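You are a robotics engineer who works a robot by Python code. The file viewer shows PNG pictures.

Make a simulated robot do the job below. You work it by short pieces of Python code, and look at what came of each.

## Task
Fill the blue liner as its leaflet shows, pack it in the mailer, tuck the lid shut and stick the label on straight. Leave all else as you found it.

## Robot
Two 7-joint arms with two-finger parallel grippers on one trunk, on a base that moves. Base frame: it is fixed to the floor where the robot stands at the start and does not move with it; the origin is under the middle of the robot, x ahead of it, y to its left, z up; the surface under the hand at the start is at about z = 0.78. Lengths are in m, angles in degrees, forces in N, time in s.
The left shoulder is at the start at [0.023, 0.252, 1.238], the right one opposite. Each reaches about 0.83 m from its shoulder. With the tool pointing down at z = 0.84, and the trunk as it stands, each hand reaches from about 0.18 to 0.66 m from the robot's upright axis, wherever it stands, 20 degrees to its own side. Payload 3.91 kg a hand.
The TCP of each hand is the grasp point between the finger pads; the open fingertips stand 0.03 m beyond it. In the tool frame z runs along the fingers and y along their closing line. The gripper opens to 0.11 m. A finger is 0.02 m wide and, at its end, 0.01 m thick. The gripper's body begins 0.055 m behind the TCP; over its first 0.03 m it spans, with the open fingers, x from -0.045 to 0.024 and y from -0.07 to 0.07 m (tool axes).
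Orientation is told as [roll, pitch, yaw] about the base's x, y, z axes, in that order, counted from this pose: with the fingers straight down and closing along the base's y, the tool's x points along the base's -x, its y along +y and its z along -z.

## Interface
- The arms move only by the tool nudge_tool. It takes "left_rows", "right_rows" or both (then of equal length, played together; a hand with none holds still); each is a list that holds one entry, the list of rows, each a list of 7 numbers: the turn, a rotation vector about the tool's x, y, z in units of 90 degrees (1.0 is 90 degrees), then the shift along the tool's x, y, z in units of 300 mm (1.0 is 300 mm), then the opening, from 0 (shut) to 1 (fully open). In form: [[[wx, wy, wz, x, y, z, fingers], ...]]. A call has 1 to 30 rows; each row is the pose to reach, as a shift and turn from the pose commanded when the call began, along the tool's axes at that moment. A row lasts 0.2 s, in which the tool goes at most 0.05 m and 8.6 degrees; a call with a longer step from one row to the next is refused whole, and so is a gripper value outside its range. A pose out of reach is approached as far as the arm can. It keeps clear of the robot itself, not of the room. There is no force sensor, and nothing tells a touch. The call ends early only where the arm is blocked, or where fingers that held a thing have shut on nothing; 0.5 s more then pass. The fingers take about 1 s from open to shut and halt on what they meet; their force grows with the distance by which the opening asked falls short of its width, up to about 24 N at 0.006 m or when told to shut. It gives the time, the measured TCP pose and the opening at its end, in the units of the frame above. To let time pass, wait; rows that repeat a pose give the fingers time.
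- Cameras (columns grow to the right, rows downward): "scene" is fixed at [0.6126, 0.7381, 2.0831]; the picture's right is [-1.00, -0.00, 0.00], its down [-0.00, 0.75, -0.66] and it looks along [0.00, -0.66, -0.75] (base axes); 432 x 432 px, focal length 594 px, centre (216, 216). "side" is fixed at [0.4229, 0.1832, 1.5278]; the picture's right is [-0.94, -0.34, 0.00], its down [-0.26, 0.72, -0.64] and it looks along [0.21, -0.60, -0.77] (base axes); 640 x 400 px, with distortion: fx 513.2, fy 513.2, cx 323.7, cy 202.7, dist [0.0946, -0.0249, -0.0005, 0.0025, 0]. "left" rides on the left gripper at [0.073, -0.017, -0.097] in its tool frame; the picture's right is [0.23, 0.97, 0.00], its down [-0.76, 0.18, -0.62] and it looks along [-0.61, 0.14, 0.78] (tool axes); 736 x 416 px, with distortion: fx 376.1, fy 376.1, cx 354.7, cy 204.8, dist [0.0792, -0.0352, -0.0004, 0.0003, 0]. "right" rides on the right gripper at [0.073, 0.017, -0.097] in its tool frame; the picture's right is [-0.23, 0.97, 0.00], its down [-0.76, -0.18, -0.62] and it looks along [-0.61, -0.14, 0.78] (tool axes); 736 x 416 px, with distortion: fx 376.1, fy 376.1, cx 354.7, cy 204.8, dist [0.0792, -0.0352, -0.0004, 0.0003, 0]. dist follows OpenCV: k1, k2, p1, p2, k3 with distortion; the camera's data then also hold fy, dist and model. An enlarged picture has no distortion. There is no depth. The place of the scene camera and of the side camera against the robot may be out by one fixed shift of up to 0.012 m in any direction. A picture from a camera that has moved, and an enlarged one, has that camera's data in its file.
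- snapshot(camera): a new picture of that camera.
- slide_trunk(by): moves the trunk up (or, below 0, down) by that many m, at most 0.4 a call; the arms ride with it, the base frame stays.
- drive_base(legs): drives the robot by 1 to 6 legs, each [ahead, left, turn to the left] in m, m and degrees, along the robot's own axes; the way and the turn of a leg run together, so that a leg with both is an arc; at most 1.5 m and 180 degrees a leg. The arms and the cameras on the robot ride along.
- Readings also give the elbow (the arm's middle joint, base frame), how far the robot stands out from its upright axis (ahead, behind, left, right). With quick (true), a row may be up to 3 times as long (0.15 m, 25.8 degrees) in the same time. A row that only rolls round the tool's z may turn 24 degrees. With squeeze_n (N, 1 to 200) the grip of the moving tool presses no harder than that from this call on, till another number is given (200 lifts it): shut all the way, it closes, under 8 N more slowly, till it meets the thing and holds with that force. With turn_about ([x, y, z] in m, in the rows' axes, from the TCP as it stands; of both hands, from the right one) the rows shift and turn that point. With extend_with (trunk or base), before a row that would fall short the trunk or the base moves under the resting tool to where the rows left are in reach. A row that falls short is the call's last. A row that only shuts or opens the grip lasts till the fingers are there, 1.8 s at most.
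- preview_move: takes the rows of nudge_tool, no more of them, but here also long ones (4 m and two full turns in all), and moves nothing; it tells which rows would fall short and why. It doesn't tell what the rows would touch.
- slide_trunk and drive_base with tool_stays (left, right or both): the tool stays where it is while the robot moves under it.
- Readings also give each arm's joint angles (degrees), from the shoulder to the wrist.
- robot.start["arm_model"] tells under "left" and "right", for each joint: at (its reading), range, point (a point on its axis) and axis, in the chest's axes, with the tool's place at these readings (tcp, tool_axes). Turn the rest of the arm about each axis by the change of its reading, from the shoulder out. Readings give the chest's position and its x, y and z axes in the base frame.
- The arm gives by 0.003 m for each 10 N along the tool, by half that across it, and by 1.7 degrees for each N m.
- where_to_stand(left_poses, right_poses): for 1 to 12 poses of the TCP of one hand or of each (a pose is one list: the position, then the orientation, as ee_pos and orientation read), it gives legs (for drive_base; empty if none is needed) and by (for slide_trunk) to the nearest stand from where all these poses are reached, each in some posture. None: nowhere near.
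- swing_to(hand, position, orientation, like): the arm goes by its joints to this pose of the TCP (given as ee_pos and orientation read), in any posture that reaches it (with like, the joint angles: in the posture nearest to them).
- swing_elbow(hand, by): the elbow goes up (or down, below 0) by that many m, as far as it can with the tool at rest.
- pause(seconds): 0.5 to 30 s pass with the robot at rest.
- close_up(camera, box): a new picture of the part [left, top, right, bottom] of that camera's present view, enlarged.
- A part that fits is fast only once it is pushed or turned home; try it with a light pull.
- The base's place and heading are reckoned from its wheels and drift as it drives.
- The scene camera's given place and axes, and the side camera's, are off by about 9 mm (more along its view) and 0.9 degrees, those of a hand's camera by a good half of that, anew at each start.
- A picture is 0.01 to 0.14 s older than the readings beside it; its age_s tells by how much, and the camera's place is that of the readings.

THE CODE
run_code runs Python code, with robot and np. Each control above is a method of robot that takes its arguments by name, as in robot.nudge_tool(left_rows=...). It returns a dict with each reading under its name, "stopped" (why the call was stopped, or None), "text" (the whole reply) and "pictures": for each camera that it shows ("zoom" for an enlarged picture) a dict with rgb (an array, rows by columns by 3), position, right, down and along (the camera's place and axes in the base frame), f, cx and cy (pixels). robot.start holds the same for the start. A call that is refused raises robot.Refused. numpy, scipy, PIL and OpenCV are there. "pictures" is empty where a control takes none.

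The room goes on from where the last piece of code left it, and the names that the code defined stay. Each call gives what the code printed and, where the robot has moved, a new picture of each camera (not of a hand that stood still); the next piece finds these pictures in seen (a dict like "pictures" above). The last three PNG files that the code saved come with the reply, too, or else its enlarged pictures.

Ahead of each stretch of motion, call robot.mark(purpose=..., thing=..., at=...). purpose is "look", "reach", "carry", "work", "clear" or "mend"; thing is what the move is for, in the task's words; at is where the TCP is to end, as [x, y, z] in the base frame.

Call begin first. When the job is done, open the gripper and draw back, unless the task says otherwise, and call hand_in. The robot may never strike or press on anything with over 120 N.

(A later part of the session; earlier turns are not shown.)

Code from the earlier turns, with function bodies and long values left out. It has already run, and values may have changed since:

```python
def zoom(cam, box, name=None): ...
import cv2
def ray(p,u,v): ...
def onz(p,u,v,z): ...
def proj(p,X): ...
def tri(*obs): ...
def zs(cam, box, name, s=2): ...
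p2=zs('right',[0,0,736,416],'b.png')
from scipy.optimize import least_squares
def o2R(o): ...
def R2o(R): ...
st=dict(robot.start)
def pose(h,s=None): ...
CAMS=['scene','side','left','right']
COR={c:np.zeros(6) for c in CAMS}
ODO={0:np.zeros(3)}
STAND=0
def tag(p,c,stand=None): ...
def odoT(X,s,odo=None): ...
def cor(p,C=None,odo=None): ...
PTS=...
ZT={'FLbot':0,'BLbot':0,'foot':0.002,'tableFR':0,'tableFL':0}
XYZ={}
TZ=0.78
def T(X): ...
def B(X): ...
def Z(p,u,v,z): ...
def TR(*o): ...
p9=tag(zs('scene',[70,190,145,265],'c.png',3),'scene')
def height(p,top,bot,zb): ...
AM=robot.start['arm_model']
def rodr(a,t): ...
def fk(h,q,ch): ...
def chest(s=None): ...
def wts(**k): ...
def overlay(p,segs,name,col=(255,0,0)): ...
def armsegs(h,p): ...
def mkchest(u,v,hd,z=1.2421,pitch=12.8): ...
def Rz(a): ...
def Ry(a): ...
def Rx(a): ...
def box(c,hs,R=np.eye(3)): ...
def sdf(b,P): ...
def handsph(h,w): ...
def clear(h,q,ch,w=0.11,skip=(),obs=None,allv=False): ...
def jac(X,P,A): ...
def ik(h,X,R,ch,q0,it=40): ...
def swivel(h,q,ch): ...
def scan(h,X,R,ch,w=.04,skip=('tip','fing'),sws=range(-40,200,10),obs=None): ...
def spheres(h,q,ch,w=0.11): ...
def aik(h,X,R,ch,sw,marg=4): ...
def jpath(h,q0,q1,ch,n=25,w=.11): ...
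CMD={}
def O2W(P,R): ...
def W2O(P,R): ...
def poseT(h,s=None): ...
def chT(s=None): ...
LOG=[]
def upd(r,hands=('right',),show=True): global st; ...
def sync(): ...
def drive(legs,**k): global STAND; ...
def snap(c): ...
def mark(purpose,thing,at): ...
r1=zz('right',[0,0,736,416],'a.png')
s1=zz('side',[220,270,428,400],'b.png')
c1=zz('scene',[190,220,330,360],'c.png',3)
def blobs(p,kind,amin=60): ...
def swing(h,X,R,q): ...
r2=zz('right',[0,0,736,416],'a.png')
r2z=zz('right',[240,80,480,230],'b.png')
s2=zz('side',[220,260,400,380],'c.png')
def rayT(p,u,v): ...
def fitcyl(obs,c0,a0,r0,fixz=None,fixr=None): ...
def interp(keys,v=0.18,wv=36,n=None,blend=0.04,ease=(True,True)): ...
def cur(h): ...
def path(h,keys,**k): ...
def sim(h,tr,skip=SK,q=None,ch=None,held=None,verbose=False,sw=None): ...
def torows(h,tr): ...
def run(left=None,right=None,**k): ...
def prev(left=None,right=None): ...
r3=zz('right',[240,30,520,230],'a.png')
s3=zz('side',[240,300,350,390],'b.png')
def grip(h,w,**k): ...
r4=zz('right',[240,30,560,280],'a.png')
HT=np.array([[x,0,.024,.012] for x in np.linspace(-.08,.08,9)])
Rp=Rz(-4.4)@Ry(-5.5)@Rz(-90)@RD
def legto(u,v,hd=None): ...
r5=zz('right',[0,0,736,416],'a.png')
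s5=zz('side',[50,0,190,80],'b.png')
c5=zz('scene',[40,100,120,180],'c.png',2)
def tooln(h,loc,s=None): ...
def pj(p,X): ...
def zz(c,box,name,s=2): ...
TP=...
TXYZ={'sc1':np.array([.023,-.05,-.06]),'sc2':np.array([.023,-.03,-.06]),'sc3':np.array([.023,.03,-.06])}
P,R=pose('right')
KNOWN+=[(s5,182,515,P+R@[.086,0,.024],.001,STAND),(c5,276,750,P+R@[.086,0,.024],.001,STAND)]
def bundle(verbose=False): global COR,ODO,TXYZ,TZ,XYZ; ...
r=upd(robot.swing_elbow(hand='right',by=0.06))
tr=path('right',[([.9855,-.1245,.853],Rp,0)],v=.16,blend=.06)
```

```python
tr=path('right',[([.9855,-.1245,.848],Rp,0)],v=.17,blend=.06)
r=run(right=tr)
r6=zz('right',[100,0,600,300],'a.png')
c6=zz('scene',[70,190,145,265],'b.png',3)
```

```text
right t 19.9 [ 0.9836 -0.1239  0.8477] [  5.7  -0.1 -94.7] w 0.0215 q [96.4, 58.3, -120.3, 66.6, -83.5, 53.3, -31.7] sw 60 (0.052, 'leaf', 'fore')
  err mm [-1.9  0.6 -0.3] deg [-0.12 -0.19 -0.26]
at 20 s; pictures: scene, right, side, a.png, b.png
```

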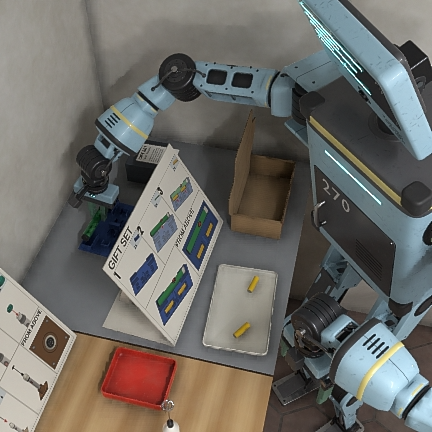

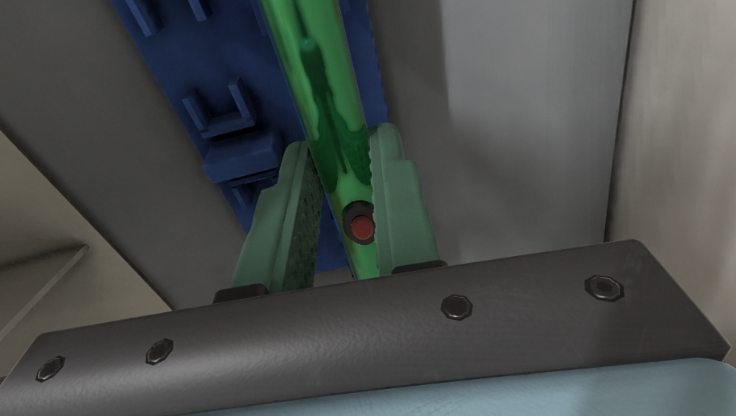

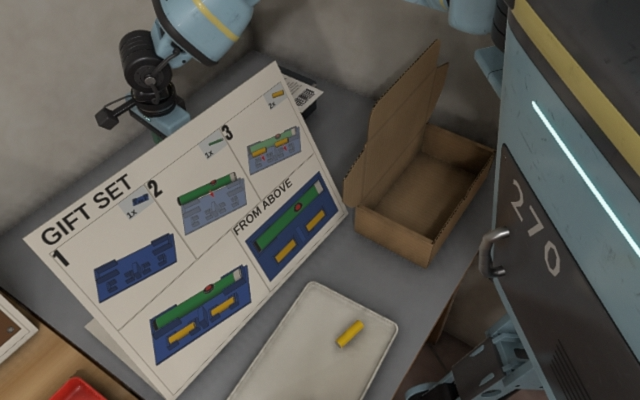

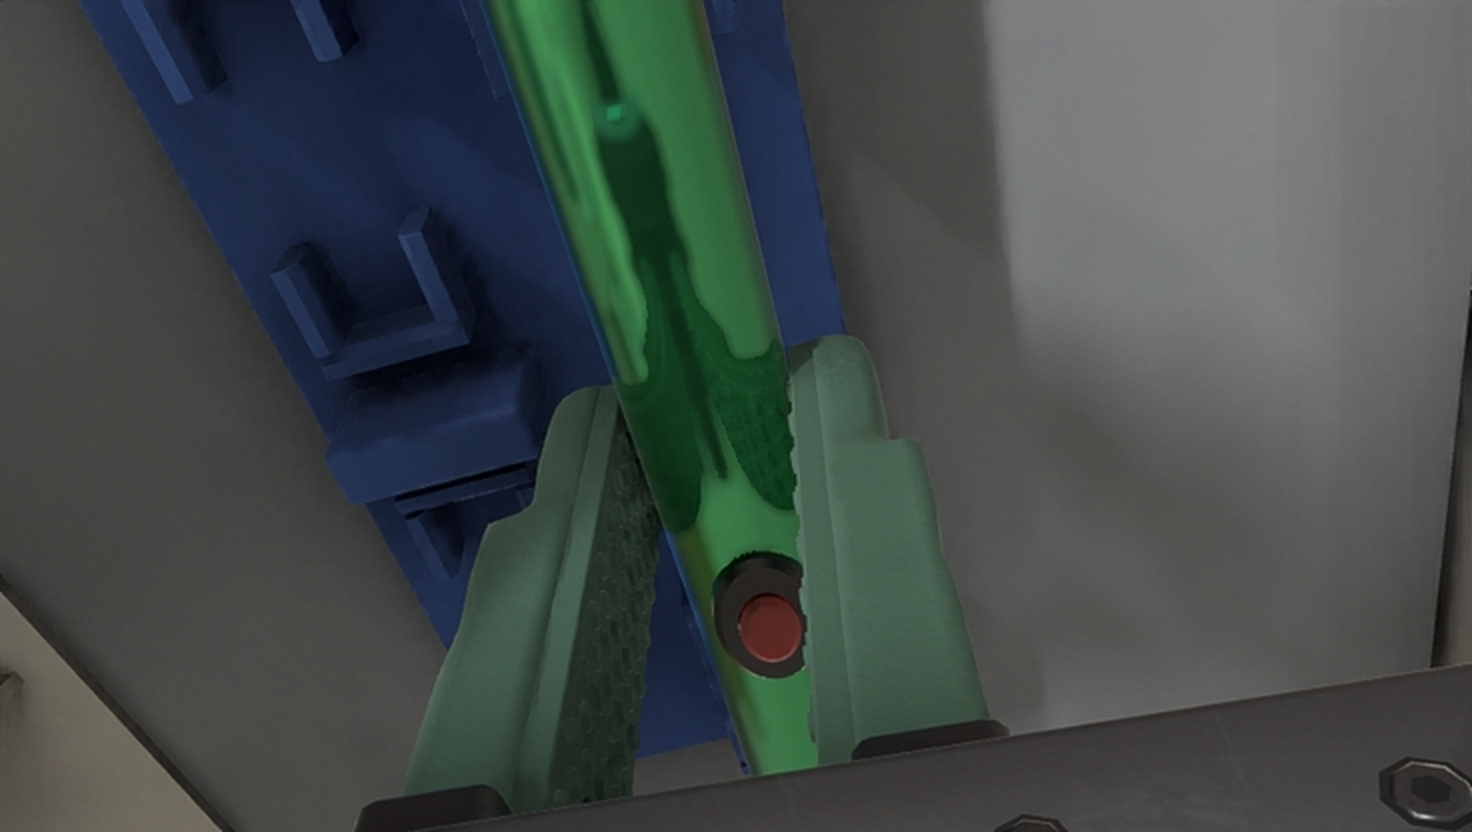

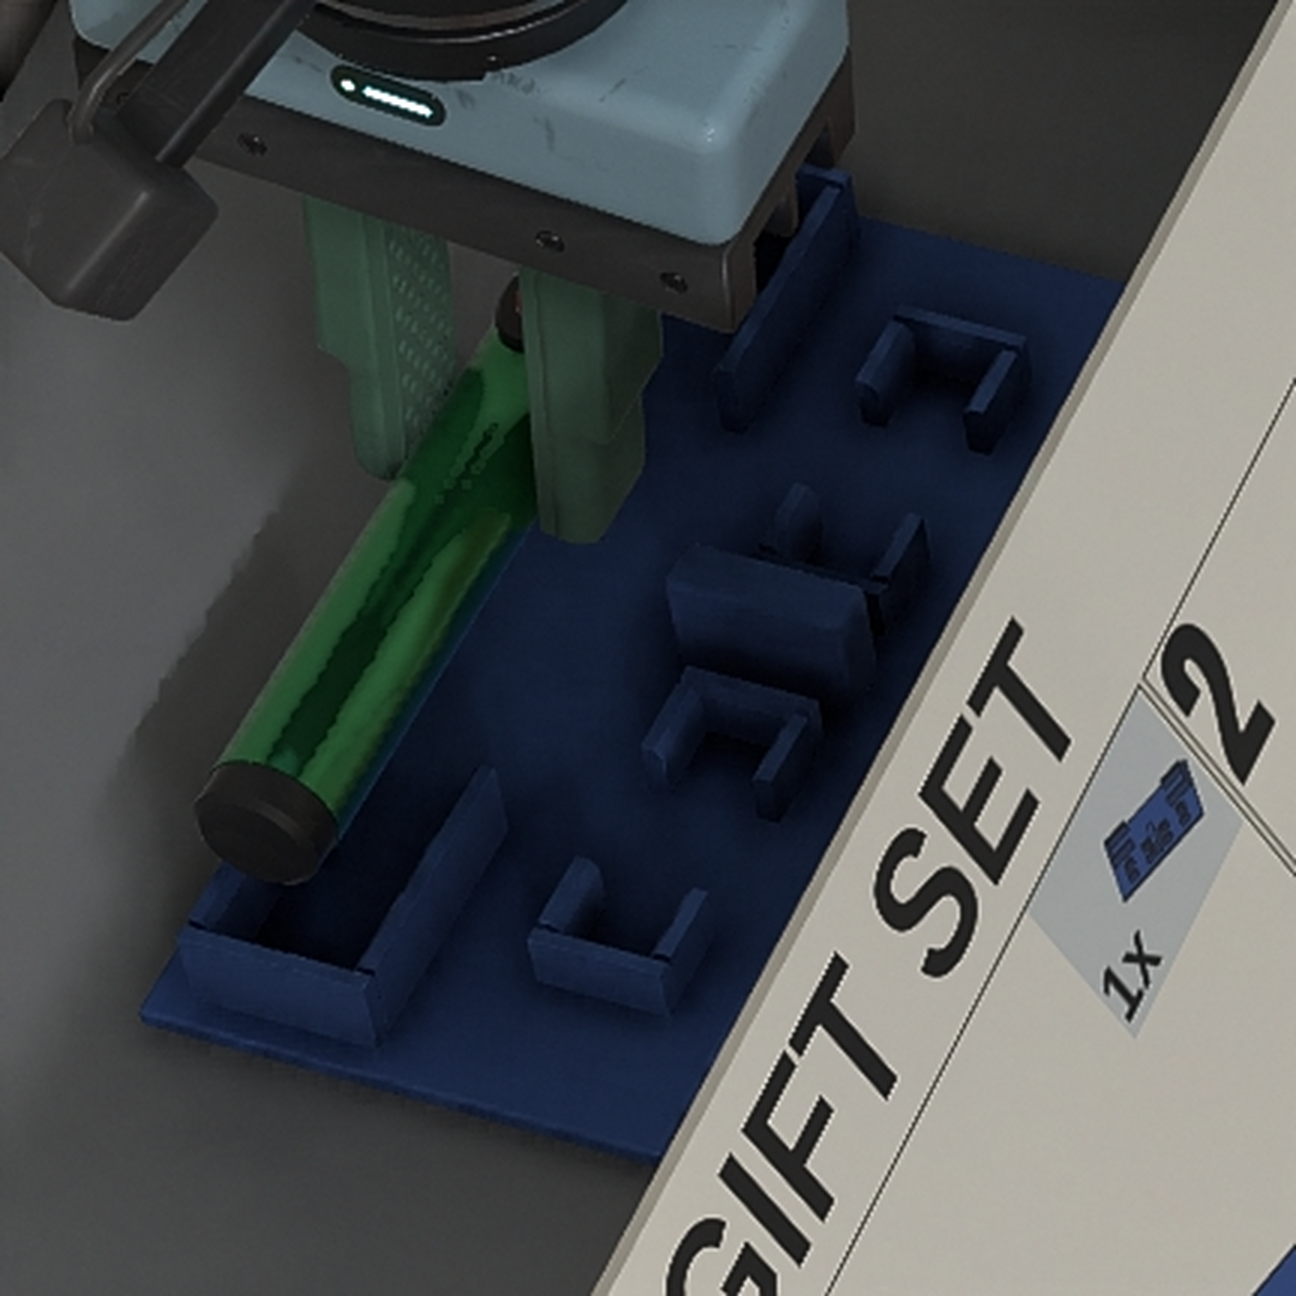

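```python
LP={'l1':((325,378),(817,703)),'l2':((470,341),(686,666)),'l3':((270,276),(768,783)),'l4':((289,269),(751,779)),'l5':((399,237),(659,750)),'l6':((420,231),(642,746)),
'l7':((176,103),(707,892)),'l8':((196,97),(690,888)),'l9':((320,63),(592,862)),'l10':((342,57),(576,857)),'l11':((495,97),(495,770)),'l12':((733,30),(314,719))}
for k,(a,b) in LP.items(): PTS[k]=[(r6,*a),(p9,*b)]
ZT['l1']=.0125;ZT['l9']=.0125
TP['sc1']+=[(c6,674,281)];TP['sc2']+=[(c6,549,240)];TP['sc3']+=[(c6,252,144)]
P,R=pose('right');KNOWN+=[(c6,259,838,P+R@[.086,0,.024],.001,STAND)]
bundle()
for k in LP: print(k,T(XYZ[k]))
print('screws',[pj(c6,tooln('right',TXYZ[k])) for k in TXYZ],'tail',pj(c6,tooln('right',[.086,0,.024])))
zt=TZ+.018
E={k:T(Z(p9,*uv,zt)) for k,uv in {'LfarIn':(208,929),'LnearIn':(357,966),'RfarIn':(686,148),'RnearIn':(826,184),'LfarEnd':(331,723),'LnearEnd':(478,766),'RfarEnd':(570,331),'RnearEnd':(713,373),'Lo1':(178,937),'Lo2':(367,983),'Ro1':(674,129),'Ro2':(850,173)}.items()}
for k in E: print(k,E[k])
Lc=(E['Lo1']+E['Lo2'])/2;Rc=(E['Ro1']+E['Ro2'])/2;print('pocket',(Lc+Rc)/2,np.mean([E[k] for k in list(E)[:8]],0),np.degrees(np.arctan2(*(Lc-Rc)[:2])),np.linalg.norm(Lc-Rc))
print('torch',tooln('right',[[.086,0,.024],[-.0015,0,.024],[-.089,0,.024]]))
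```

```text
scene [-0.4494  0.7794  0.3862] [-0.0008 -0.001   0.    ]
side [ 0.2265 -0.2034 -0.2002] [0.005  0.0135 0.0117]
left [ 0.0192 -0.3243  0.053 ] [-0.0018  0.0021  0.0059]
right [ 0.6531 -0.1606  0.0638] [ 0.0037  0.0009 -0.0022]
TZ 0.7797616699188704 [-0.0011 -0.0025 -0.0157] 41.04519843557971
l1 [ 0.9315 -0.1114  0.7923]
l2 [ 0.9552 -0.1137  0.7921]
l3 [ 0.9333 -0.0937  0.7924]
l4 [ 0.9363 -0.0939  0.7923]
l5 [ 0.9531 -0.0955  0.7923]
l6 [ 0.9562 -0.0959  0.792 ]
l7 [ 0.9349 -0.0694  0.7926]
l8 [ 0.9378 -0.0696  0.7926]
l9 [ 0.9552 -0.0711  0.7922]
l10 [ 0.9581 -0.0715  0.7921]
l11 [ 0.9754 -0.0819  0.7968]
l12 [ 1.0079 -0.0845  0.7971]
screws [array([[673.0832, 285.2578]]), array([[548.8681, 244.7757]]), array([[255.6837, 147.2   ]])] tail [[259.5366 830.7087]]
LfarIn [ 1.0074 -0.0392  0.7978]
LnearIn [ 0.9815 -0.0379  0.7978]
RfarIn [ 0.9935 -0.2183  0.7978]
RnearIn [ 0.9675 -0.2162  0.7978]
LfarEnd [ 1.0044 -0.084   0.7978]
LnearEnd [ 0.9779 -0.0813  0.7978]
RfarEnd [ 0.9976 -0.174   0.7978]
RnearEnd [ 0.971  -0.1709  0.7978]
Lo1 [ 1.0114 -0.0365  0.7978]
Lo2 [ 0.9787 -0.0351  0.7978]
Ro1 [ 0.9971 -0.2219  0.7978]
Ro2 [ 0.9644 -0.2196  0.7978]
pocket [ 0.9879 -0.1283  0.7978] [ 0.9876 -0.1277  0.7978] 4.42561202545813 0.18552620500260025
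torch [[ 0.9951 -0.0415  0.8237]
 [ 0.9877 -0.1286  0.8238]
 [ 0.9803 -0.2158  0.824 ]]
at 20 s; pictures: none, as the robot has not moved
```

```python
for a,b in(((80,0),(449,650)),((783,0),(846,335))):
    A_,B_=T(Z(r6,*a,TZ+.003)),T(Z(r6,*b,TZ+.003));print(A_,B_,np.degrees(np.arctan2(*(A_-B_)[:2])))
fitcyl([(r6,484,0),(r6,757,772),(r6,612,372),(r6,703,0),(r6,785,370),(r6,762,260)],[.9877,-.1286,.8238],np.radians(-94.5),.011,fixz=.8238)
fitcyl([(c6,212,765),(c6,400,478),(c6,480,352),(c6,345,829),(c6,531,528)],[.9877,-.1286,.8238],np.radians(-94.5),.011,fixz=.8238)
print(cur('right')[0],R2o(cur('right')[1]),poseT('right')[0],R2o(poseT('right')[1]))
```

```text
[ 0.9268 -0.0552  0.7828] [ 0.9178 -0.1761  0.7828] 4.258641508721278
[ 1.0163 -0.0858  0.7828] [ 1.0117 -0.1382  0.7828] 5.0185037000396555
cyl [ 0.9899 -0.1288  0.8238] -94.53076286647226 0.010799541919023393 [-0.06 -0.24  0.3   0.36 -0.39  0.03]
cyl [ 0.9872 -0.1286  0.8238] -95.37861001824126 0.011208740279062608 [ 0.23 -0.19 -0.04  0.24 -0.24]
[ 0.9873 -0.1275  0.848 ] [  5.5      0.     -94.5677] [ 0.9855 -0.1269  0.8477] [  5.7     -0.1    -94.8301]
at 20 s; pictures: none, as the robot has not moved
```

```python
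w=.0222
print(pj(r6,tooln('right',[[.0095,-w/2,.03],[.0095,w/2,.03],[.0095,-w/2-.003,.03],[.0095,w/2+.003,.03],[.0095,0,.03]])))
print(pj(r6,tooln('right',[[.0245,.045,-.0637]])))
for p in (r6,r5):
    P,R=pose('right',p['st']);print(R.T@(p['position']-P),R.T@p['right'],R.T@p['along'])
P,R=pose('right',robot.start);p=p2;print(R.T@(p['position']-P),R.T@p['right'],R.T@p['along'])
P,R=pose('right',LOG[2]);p=r3;print(R.T@(p['position']-P),R.T@p['right'],R.T@p['along'])
P,R=pose('right',LOG[1]);p=r2;print(R.T@(p['position']-P),R.T@p['right'],R.T@p['along'])
P,R=pose('right',LOG[0]);p=r1;print(R.T@(p['position']-P),R.T@p['right'],R.T@p['along'])
for l in [robot.start]+LOG: print(l['t'],(fk('right',l['right_joint angles'],chest(l))[0]-l['right_ee_pos'])*1000)
```

```text
[[614.2062 383.2197]
 [772.5522 349.6599]
 [593.3314 387.6439]
 [794.4883 345.0108]
 [692.5145 366.6231]]
[[1385.7142  784.1658]]
[ 0.0733  0.0191 -0.0973] [-0.2249  0.9744  0.0001] [-0.6083 -0.1405  0.7812]
[ 0.0741  0.0169 -0.0973] [-0.2289  0.9734 -0.0011] [-0.6074 -0.1419  0.7816]
[ 0.0729  0.0174 -0.0972] [-0.2264  0.974   0.    ] [-0.6075 -0.1412  0.7816]
[ 0.0739  0.0182 -0.0976] [-0.2258  0.9742 -0.0025] [-0.6052 -0.1383  0.7839]
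[ 0.0742  0.0188 -0.0985] [-0.227   0.9739 -0.0006] [-0.608  -0.1412  0.7812]
[ 0.072   0.0185 -0.0985] [-0.2279  0.9737 -0.0002] [-0.6076 -0.142   0.7814]
0.0 [-0.385   0.769  -1.2689]
2.0 [0.0586 0.0351 1.0257]
6.4 [1.2481 1.7736 0.7002]
8.7 [ 1.2401  2.3303 -0.1641]
9.5 [ 1.2078  2.4452 -0.2119]
12.4 [ 0.2173  0.6989 -0.9104]
15.7 [ 0.7474 -0.3202  0.5867]
17.4 [ 0.6474 -0.7175  0.195 ]
19.9 [ 1.6026 -1.7761  0.5672]
at 20 s; pictures: none, as the robot has not moved
```

```python
NOM={'right':(np.array([.073,.0172,-.0972]),np.array([[-.2266,.974,0],[-.7613,-.1771,-.6238],[-.6075,-.1413,.7816]]).T),
     'left':(np.array([.073,-.0172,-.0972]),np.array([[.2266,.974,0],[-.7613,.1771,-.6238],[-.6075,.1413,.7816]]).T)}
def orth(M):
    U_,_,Vt=np.linalg.svd(M);return U_@Vt
def fuse(h,s,p=None,cmd=None):
    L=[pose(h,s),fk(h,s[h+'_joint angles'],chest(s))[:2]]
    if p is not None:
        R=orth(np.stack([p['right'],p['down'],p['along']],1)@NOM[h][1].T);L.append((p['position']-R@NOM[h][0],R))
    if cmd is not None and np.linalg.norm(cmd[0]-np.mean([a for a,_ in L],0))<.0025: L+=[cmd,cmd]
    return np.mean([a for a,_ in L],0),orth(sum(b for _,b in L))
def setpose(p,h,PR):
    P,R=PR;p['st']=dict(p.get('st',st));p['st'][h+'_ee_pos']=P;p['st'][h+'_orientation']=R2o(R)
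    if p['cam']==h:
        p['position']=P+R@NOM[h][0];p['right'],p['down'],p['along']=(R@orth(NOM[h][1])).T
for s,ps,cmd in((LOG[0],[r1],None),(LOG[1],[r2,r2z,s2],None),(LOG[2],[r3,s3,r4],None),(LOG[5],[r5,s5,c5],None),(LOG[-1],[r6,c6],CMD['right'])):
    PR=fuse('right',s,ps[0],cmd)
    for p in ps: setpose(p,'right',PR)
KNOWN=KNOWN[:11]
TP['tail']=[(s5,182,515),(c5,276,750),(c6,259,838)];TXYZ['tail']=np.array([.086,0,.024])
cc1=dict(c1);cc1['st']=r3['st'];TP['tail'].append((cc1,277,1014))
pp4=dict(r1);pp4['st']=r3['st']
TP['tbut']=[(r6,770,628),(cc1,356.2,654.8),(dict(s1,st=r3['st']),494.8,387.8)];TXYZ['tbut']=np.array([-.021,0,.01])
P,R=pose('right',r6['st']);KNOWN+=[(r6,698.5,366,P+R@[.0095,0,.03],.0004,STAND)]
PTS['button']+=[(r4,612,655)]
bundle(True)
def pocket():
    zt=TZ+.018
    E={k:T(Z(p9,*uv,zt)) for k,uv in {'Lo1':(178,937),'Lo2':(367,983),'Ro1':(674,129),'Ro2':(850,173)}.items()}
    Lc=(E['Lo1']+E['Lo2'])/2;Rc=(E['Ro1']+E['Ro2'])/2;print('pocket',Lc,Rc,(Lc+Rc)/2,np.degrees(np.arctan2(*(Lc-Rc)[:2])))
pocket()
tt=tooln('right',[TXYZ['tail'],[-.0015,0,.024]],r6['st']);print(tt,poseT('right',r6['st'])[0],R2o(poseT('right',r6['st'])[1]),cur('right')[0],R2o(cur('right')[1]))
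fitcyl([(r6,484,0),(r6,757,772),(r6,612,372),(r6,703,0),(r6,785,370),(r6,762,260)],tt[1],np.radians(-94.5),.011,fixr=.011)
fitcyl([(c6,212,765),(c6,400,478),(c6,480,352),(c6,345,829),(c6,531,528)],tt[1],np.radians(-94.5),.011,fixz=tt[1][2])
```

```text
FLtop [ 0.4817 -0.2006  0.8504] [0.4 0.5 0.4 0.7]
FRtop [ 0.4819 -0.4534  0.8465] [1.2 0.9 0.3]
FLbot [ 0.4804 -0.2006  0.7813] [0.4 1.3 0.2]
BLbot [ 0.622  -0.2006  0.7804] [0.7 0.1 0.7]
BLtop [ 0.6213 -0.198   0.8485] [0.6 0.6 0.4]
notch [ 0.4825 -0.3262  0.8357] [0.1 0.3]
leafTR [ 0.801  -0.234   1.0418] [0.2 0.2]
leafBR [ 0.6498 -0.2227  0.7859] [0.1 0.2 0.1]
leafTL [0.8246 0.1869 1.0417] [0.3 0.3]
leafBLin [0.6756 0.1853 0.7894] [0.5 0.1 0.1 0.2]
leafmid [ 0.6646 -0.0148  0.7902] [0.1 0.1 0.7 0.2]
leafblue [ 0.6708 -0.0241  0.8018] [0.3 0.4 0.5 0.3]
leafblue2 [0.7015 0.1766 0.8369] [0.2 0.2]
leafblue3 [ 0.7135 -0.0262  0.8768] [0.8 0.7]
foot [0.8641 0.1847 0.7824] [0.3 0.3]
cellA [0.5225 0.1153 0.791 ] [0.3 0.1 1.2 0.1]
button [0.5789 0.0212 0.8076] [0.2 0.1 0.3 0.2 0.1 0.1 0.3]
tableFR [ 0.4274 -0.5292  0.7797] [0.7 0.4]
tableFL [0.4263 0.2091 0.778 ] [0.2 0.9]
cellB [ 0.522  -0.0258  0.7922] [1.  0.5 0.2 0.5 1.9]
pbut [ 0.6966 -0.1379  0.857 ] [0.4 0.  0.2 0.  0. ]
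pcell [ 0.6743 -0.1552  0.8189] [0.2 0.  0.1 0.1]
pcell1 [ 0.6784 -0.076   0.8193] [0.1 0.3 0.2 0. ]
pbut2 [0.7117 0.0591 0.8626] [0.1 0.2 0.1]
lb4 [0.6731 0.0207 0.8011] [0.5 0.4 0.2 0.5]
cellBm [ 0.5277 -0.0031  0.7878] [0.5 0.3 0.3]
l1 [ 0.9311 -0.1105  0.793 ] [0.1 0.1]
l2 [ 0.9546 -0.1126  0.7932] [0.1 0.1]
l3 [ 0.9329 -0.0929  0.7932] [0.4 0.3]
l4 [ 0.9359 -0.093   0.7931] [0.3 0.2]
l5 [ 0.9525 -0.0946  0.7933] [0.2 0.2]
l6 [ 0.9556 -0.0949  0.793 ] [0.3 0.2]
l7 [ 0.9345 -0.0687  0.7932] [0.1 0.1]
l8 [ 0.9374 -0.0689  0.7932] [0. 0.]
l9 [ 0.9547 -0.0705  0.7929] [0.2 0.1]
l10 [ 0.9576 -0.0708  0.7929] [0.1 0.1]
l11 [ 0.9748 -0.081   0.7978] [0. 0.]
l12 [ 1.007  -0.0836  0.7983] [0. 0.]
sc1 [ 0.0225 -0.0458 -0.0626] [0.  0.1 0.2 0.3 0.4]
sc2 [ 0.0227 -0.0251 -0.0627] [0.  0.2 0.1 0.3 0.3]
sc3 [ 0.0228  0.0251 -0.0627] [0.1 0.5 0.2 0.6 0.1]
tail [ 0.087  -0.0009  0.0244] [0.9 0.5 0.4 0.9]
tbut [-0.0234  0.0014  0.0126] [0.  0.2 0.3]
known right [-0.2 -0.4]
known right [0. 0.]
known right [-0.6  0.2]
known right [-0.6  0.5]
known left [ 0.1 -0.2]
known left [0.3 0.2]
known left [-0.3 -0.3]
known left [-0.2  0.4]
known side [ 0.9 -2.2]
known scene [ 0.8 -1.7]
known scene [ 0.3 -1. ]
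known right [ 0.8 -0. ]
scene [-0.3877  0.7388  0.4472] [0.0002 0.0014 0.0019]
side [ 0.1287 -0.1245 -0.228 ] [0.0034 0.0125 0.0123]
left [-0.0288 -0.2557  0.0759] [-0.002   0.002   0.0059]
right [0.4627 0.0075 0.1581] [ 0.0035  0.0001 -0.002 ]
TZ 0.7802398287390055 [-0.0012  0.0006 -0.0184] 36.9673726823971
pocket [ 0.9947 -0.0353  0.7982] [ 0.9804 -0.2201  0.7982] [ 0.9875 -0.1277  0.7982] 4.426049534045578
[[ 0.9949 -0.0399  0.8235]
 [ 0.9883 -0.1282  0.8241]] [ 0.9861 -0.1264  0.848 ] [  5.5987  -0.0949 -94.8421] [ 0.9864 -0.1265  0.848 ] [  5.5      0.     -94.7245]
cyl [ 0.9886 -0.1282  0.821 ] -94.6491726115715 0.011 [-0.07 -0.25  0.3   0.35 -0.4   0.03]
cyl [ 0.9868 -0.1281  0.8241] -95.37888663281862 0.011193283038153128 [ 0.23 -0.19 -0.04  0.24 -0.24]
at 20 s; pictures: none, as the robot has not moved
```

```python
def zz(c,box,name,s=2):
    p=tag(zs(c,[float(b) for b in box],name,s),c);p['st']=dict(st)
    for h in AM: setpose(p,h,fuse(h,st,p if c==h else None,CMD[h]))
    return p
tr=path('right',[([.9857,-.1256,.836],Rp,0,.04),([.9857,-.1256,.8188],Rp,0,.025)])
r=run(right=tr)
r7=zz('right',[100,0,600,300],'a.png')
c7=zz('scene',[70,190,145,265],'b.png',3)
```

```text
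right t 21.5 [ 0.9854 -0.1256  0.8204] [  5.4   0.1 -94.4] w 0.0215 q [91.9, 55.8, -119.3, 62.3, -81.7, 50.4, -33.9] sw 58 (0.042, 'leaf', 'fore')
  err mm [-0.3 -0.   1.6] deg [0.11 0.09 0.01]
at 21 s; pictures: scene, right, side, a.png, b.png
```

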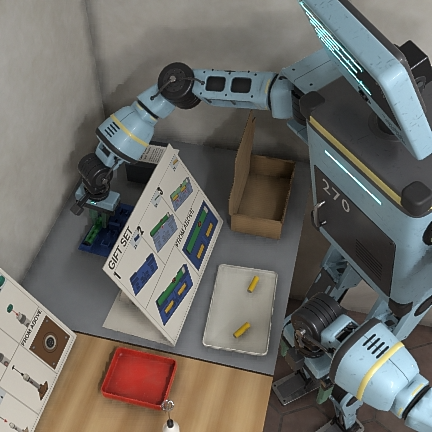

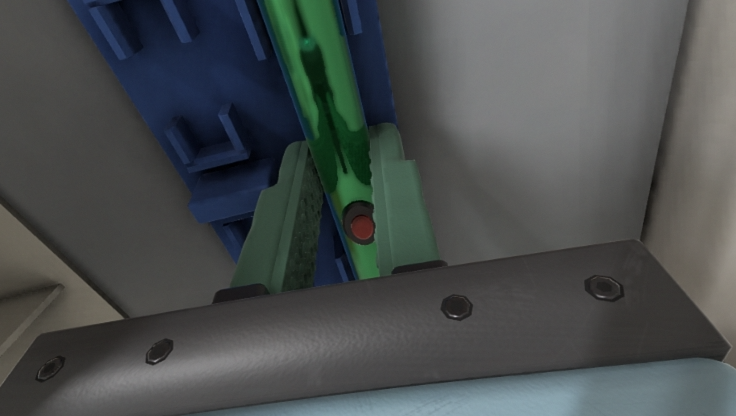

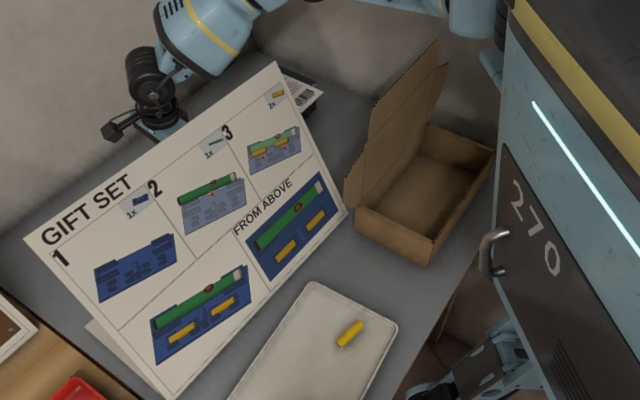

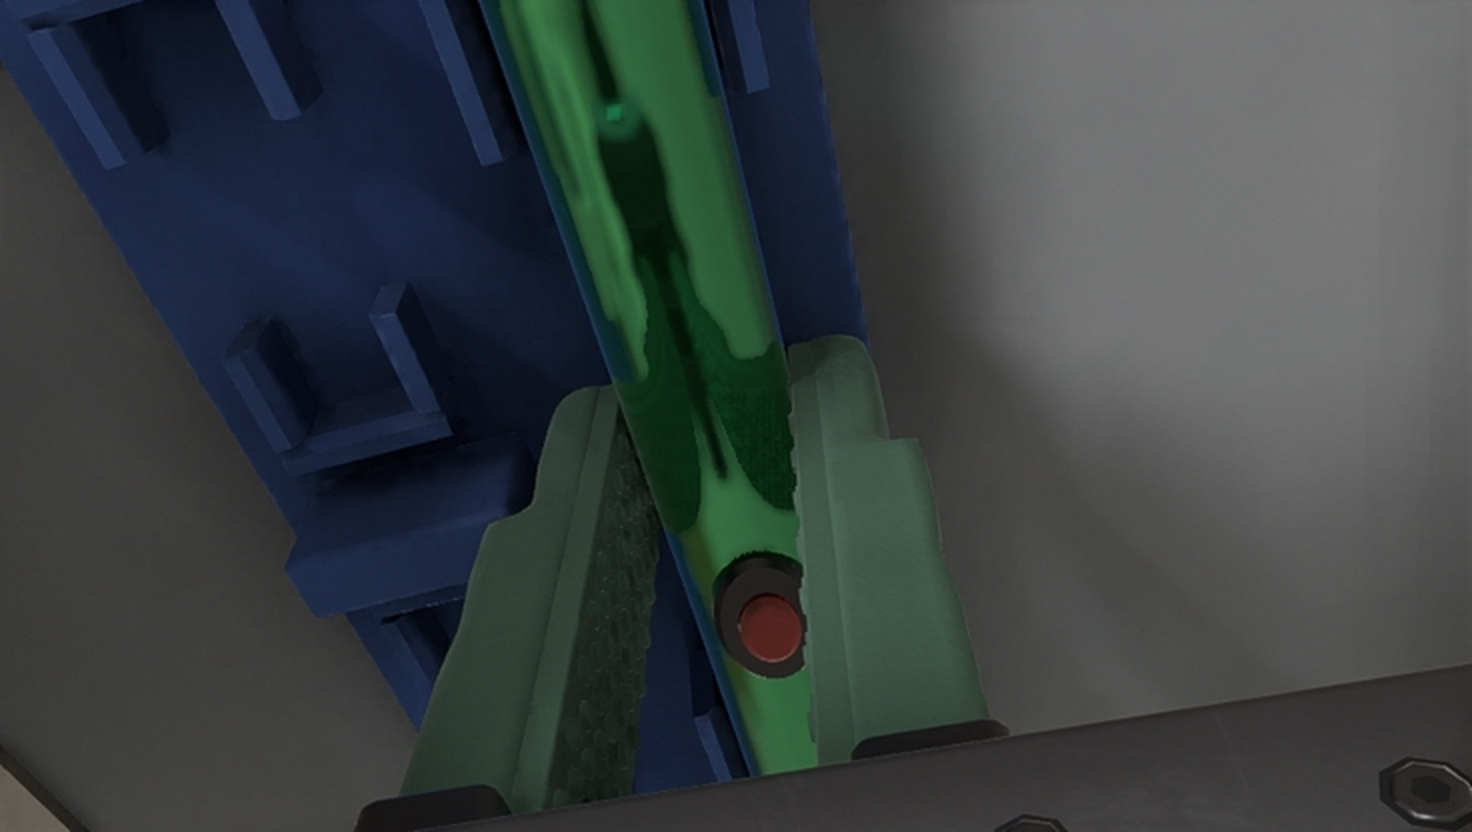

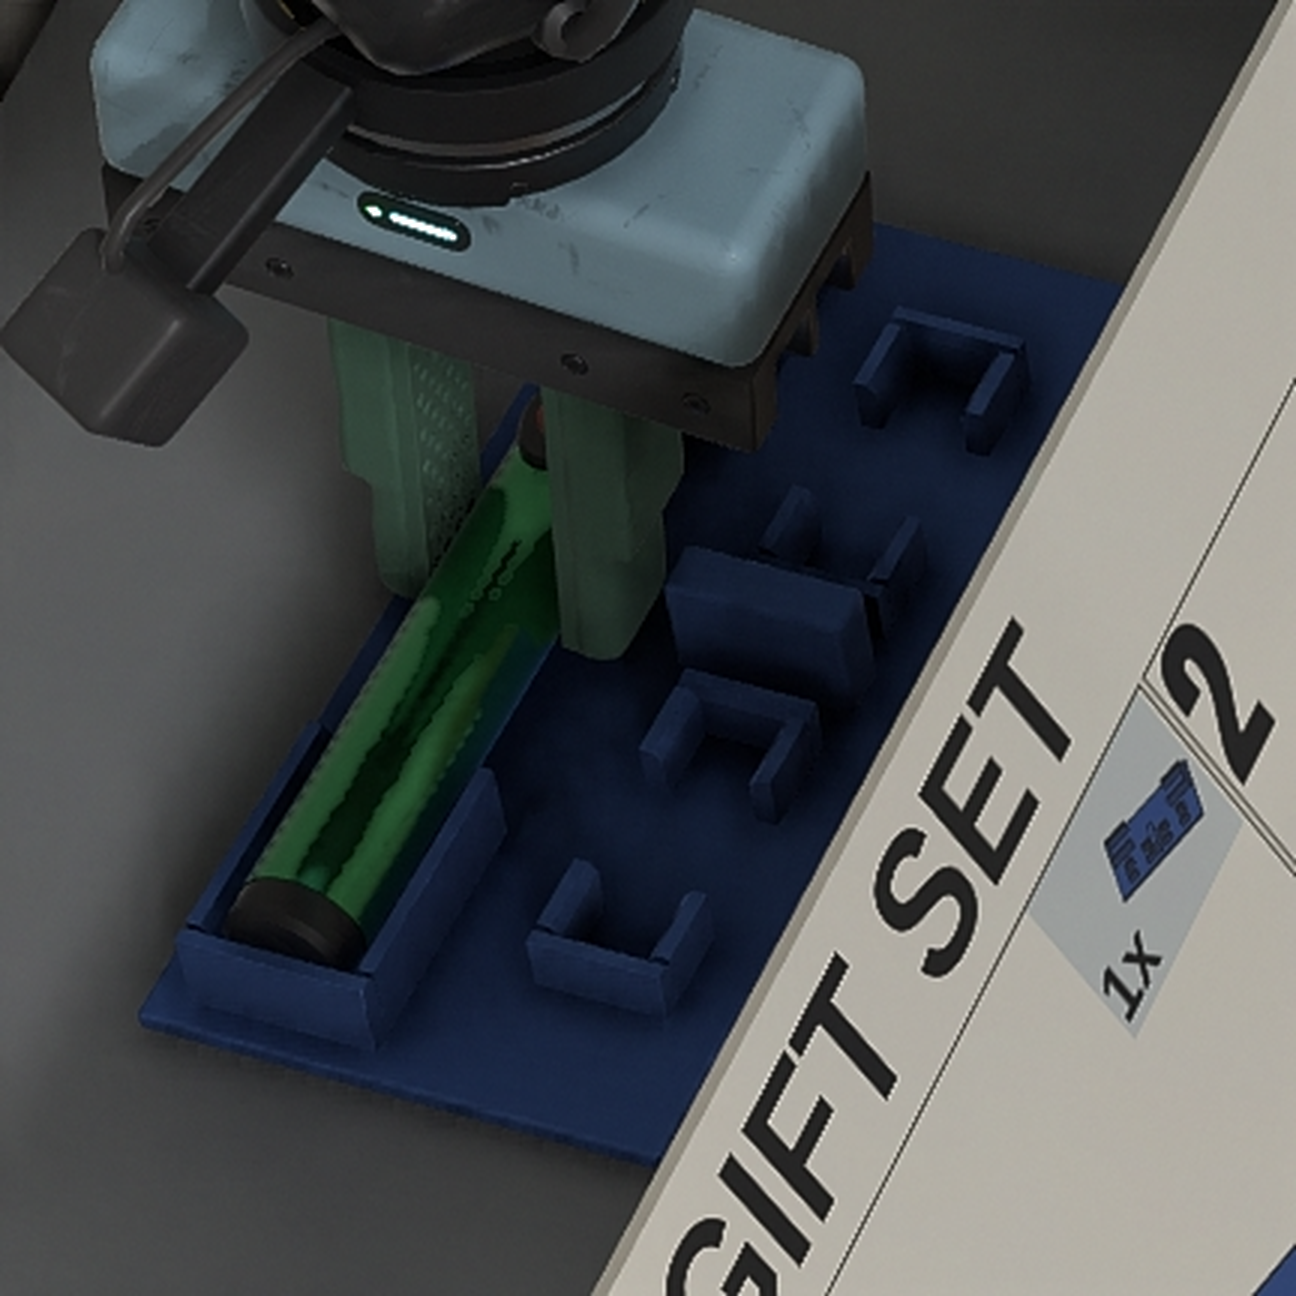

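```python
print(poseT('right',r7['st'])[0],[pj(c7,tooln('right',TXYZ[k],c7['st'])) for k in ('sc1','sc2','sc3','tail')])
mark('work','torch',[.9857,-.1256,.8155])
r=run(right=path('right',[([.9857,-.1256,.8155],Rp,0,.015)]))
r8=zz('right',[100,0,600,300],'a.png')
c8=zz('scene',[70,190,145,265],'b.png',3)
```

```text
[ 0.9858 -0.1254  0.8195] [array([[696.6304, 404.9018]]), array([[573.8621, 365.8584]]), array([[280.5809, 270.9585]]), array([[288.5653, 955.0386]])]
right t 22.3 [ 0.9857 -0.1262  0.8186] [  5.5   0.  -94.4] w 0.0215 q [91.6, 55.6, -119.2, 62.0, -81.8, 50.2, -33.9] sw 58 (0.04, 'leaf', 'fore')
  err mm [ 0.  -0.6  3.1] deg [ 0.   -0.    0.01]
at 22 s; pictures: scene, side, a.png, b.png
```

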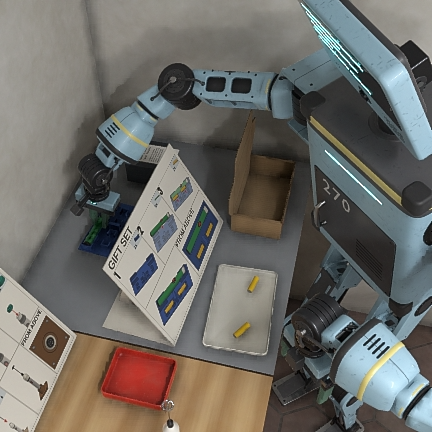

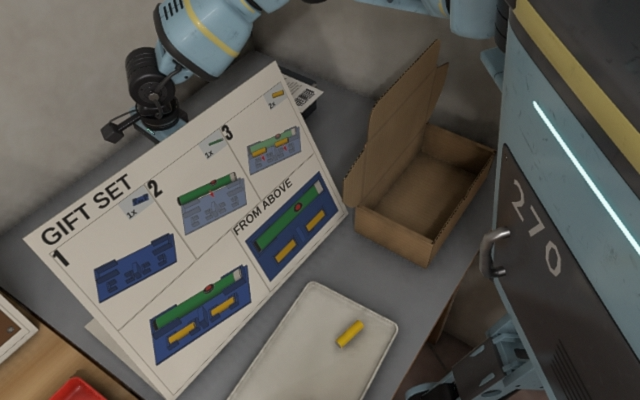

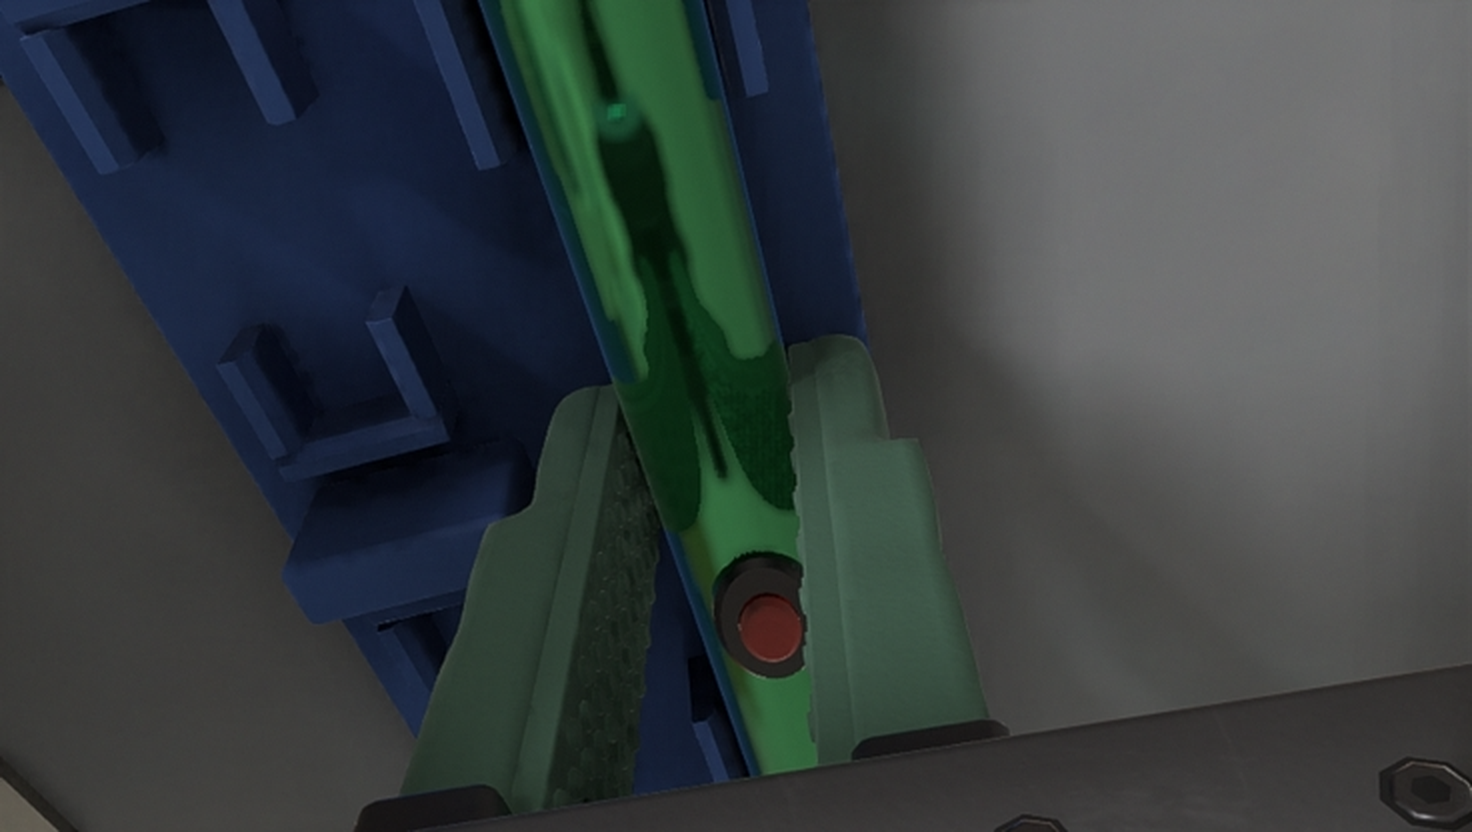

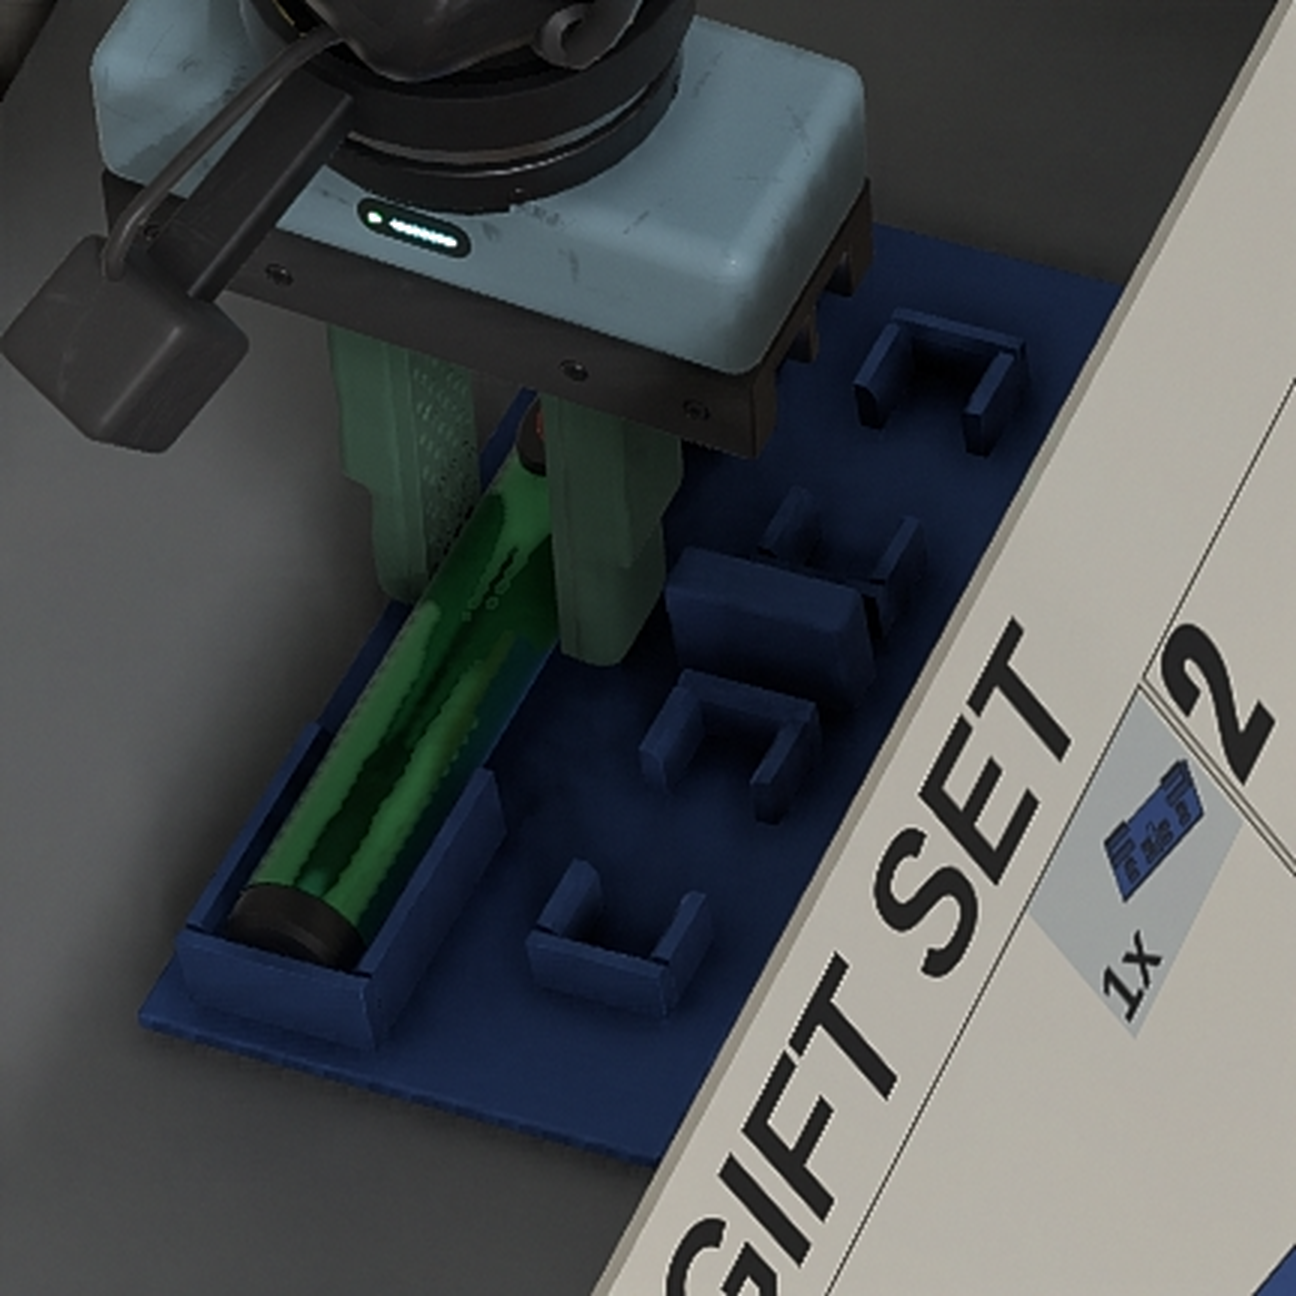

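```python
def shift(pa_,pb_,u,v,r=28,s=45):
    A=cv2.cvtColor(pa_['rgb'],cv2.COLOR_RGB2GRAY).astype(np.float32)[v-r:v+r,u-r:u+r];Bm=cv2.cvtColor(pb_['rgb'],cv2.COLOR_RGB2GRAY).astype(np.float32)[v-r-s:v+r+s,u-r-s:u+r+s]
    m=cv2.matchTemplate(Bm,A,cv2.TM_CCOEFF_NORMED);_,sc_,_,(x,y)=cv2.minMaxLoc(m)
    def sub(a,b,c): return .5*(a-c)/(a-2*b+c)
    try: return np.round([x-s+sub(*m[y,x-1:x+2]),y-s+sub(*m[y-1:y+2,x]),sc_],2)
    except Exception: return np.array([x-s,y-s,sc_])
r=run(right=path('right',[([.9857,-.1256,.8110],Rp,0,.02)]))
c9=zz('scene',[70,190,145,265],'a.png',3)
for p in(c8,c9): print([shift(c7,p,*uv) for uv in((410,222),(295,885),(990,340),(660,975))])
r=run(right=path('right',[([.9857,-.1256,.8215],Rp,0,.03)]))
c10=zz('scene',[70,190,145,265],'b.png',3)
print([shift(c7,c10,*uv) for uv in((410,222),(295,885),(990,340),(660,975))])
```

```text
right t 23.2 [ 0.986  -0.1261  0.8181] [  5.6   0.2 -94.5] w 0.0216 q [91.3, 55.4, -119.0, 61.3, -81.4, 50.2, -34.3] sw 58 (0.04, 'leaf', 'fore')
  err mm [ 0.3 -0.5  7.1] deg [ 0.19 -0.12 -0.09]
[array([0.8 , 6.98, 0.97]), array([-0.78,  5.67,  0.98]), array([-0.85,  0.22,  0.98]), array([0.11, 0.03, 0.94])]
[array([0.03, 8.98, 1.  ]), array([-2.52,  6.77,  0.97]), array([-1.15,  0.49,  0.97]), array([-0.29,  0.46,  0.96])]
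right t 24.3 [ 0.9866 -0.1247  0.8227] [  5.5  -0.1 -94.5] w 0.0216 q [92.2, 56.1, -119.1, 62.8, -82.1, 50.7, -33.6] sw 59 (0.043, 'leaf', 'fore')
  err mm [0.9 0.9 1.2] deg [-0.1   0.01 -0.09]
[array([ 2.19, -6.31,  0.98]), array([-0.29, -7.38,  0.97]), array([-1.08,  0.48,  0.97]), array([0.26, 0.52, 0.93])]
at 24 s; pictures: scene, right, side, a.png, b.png
```

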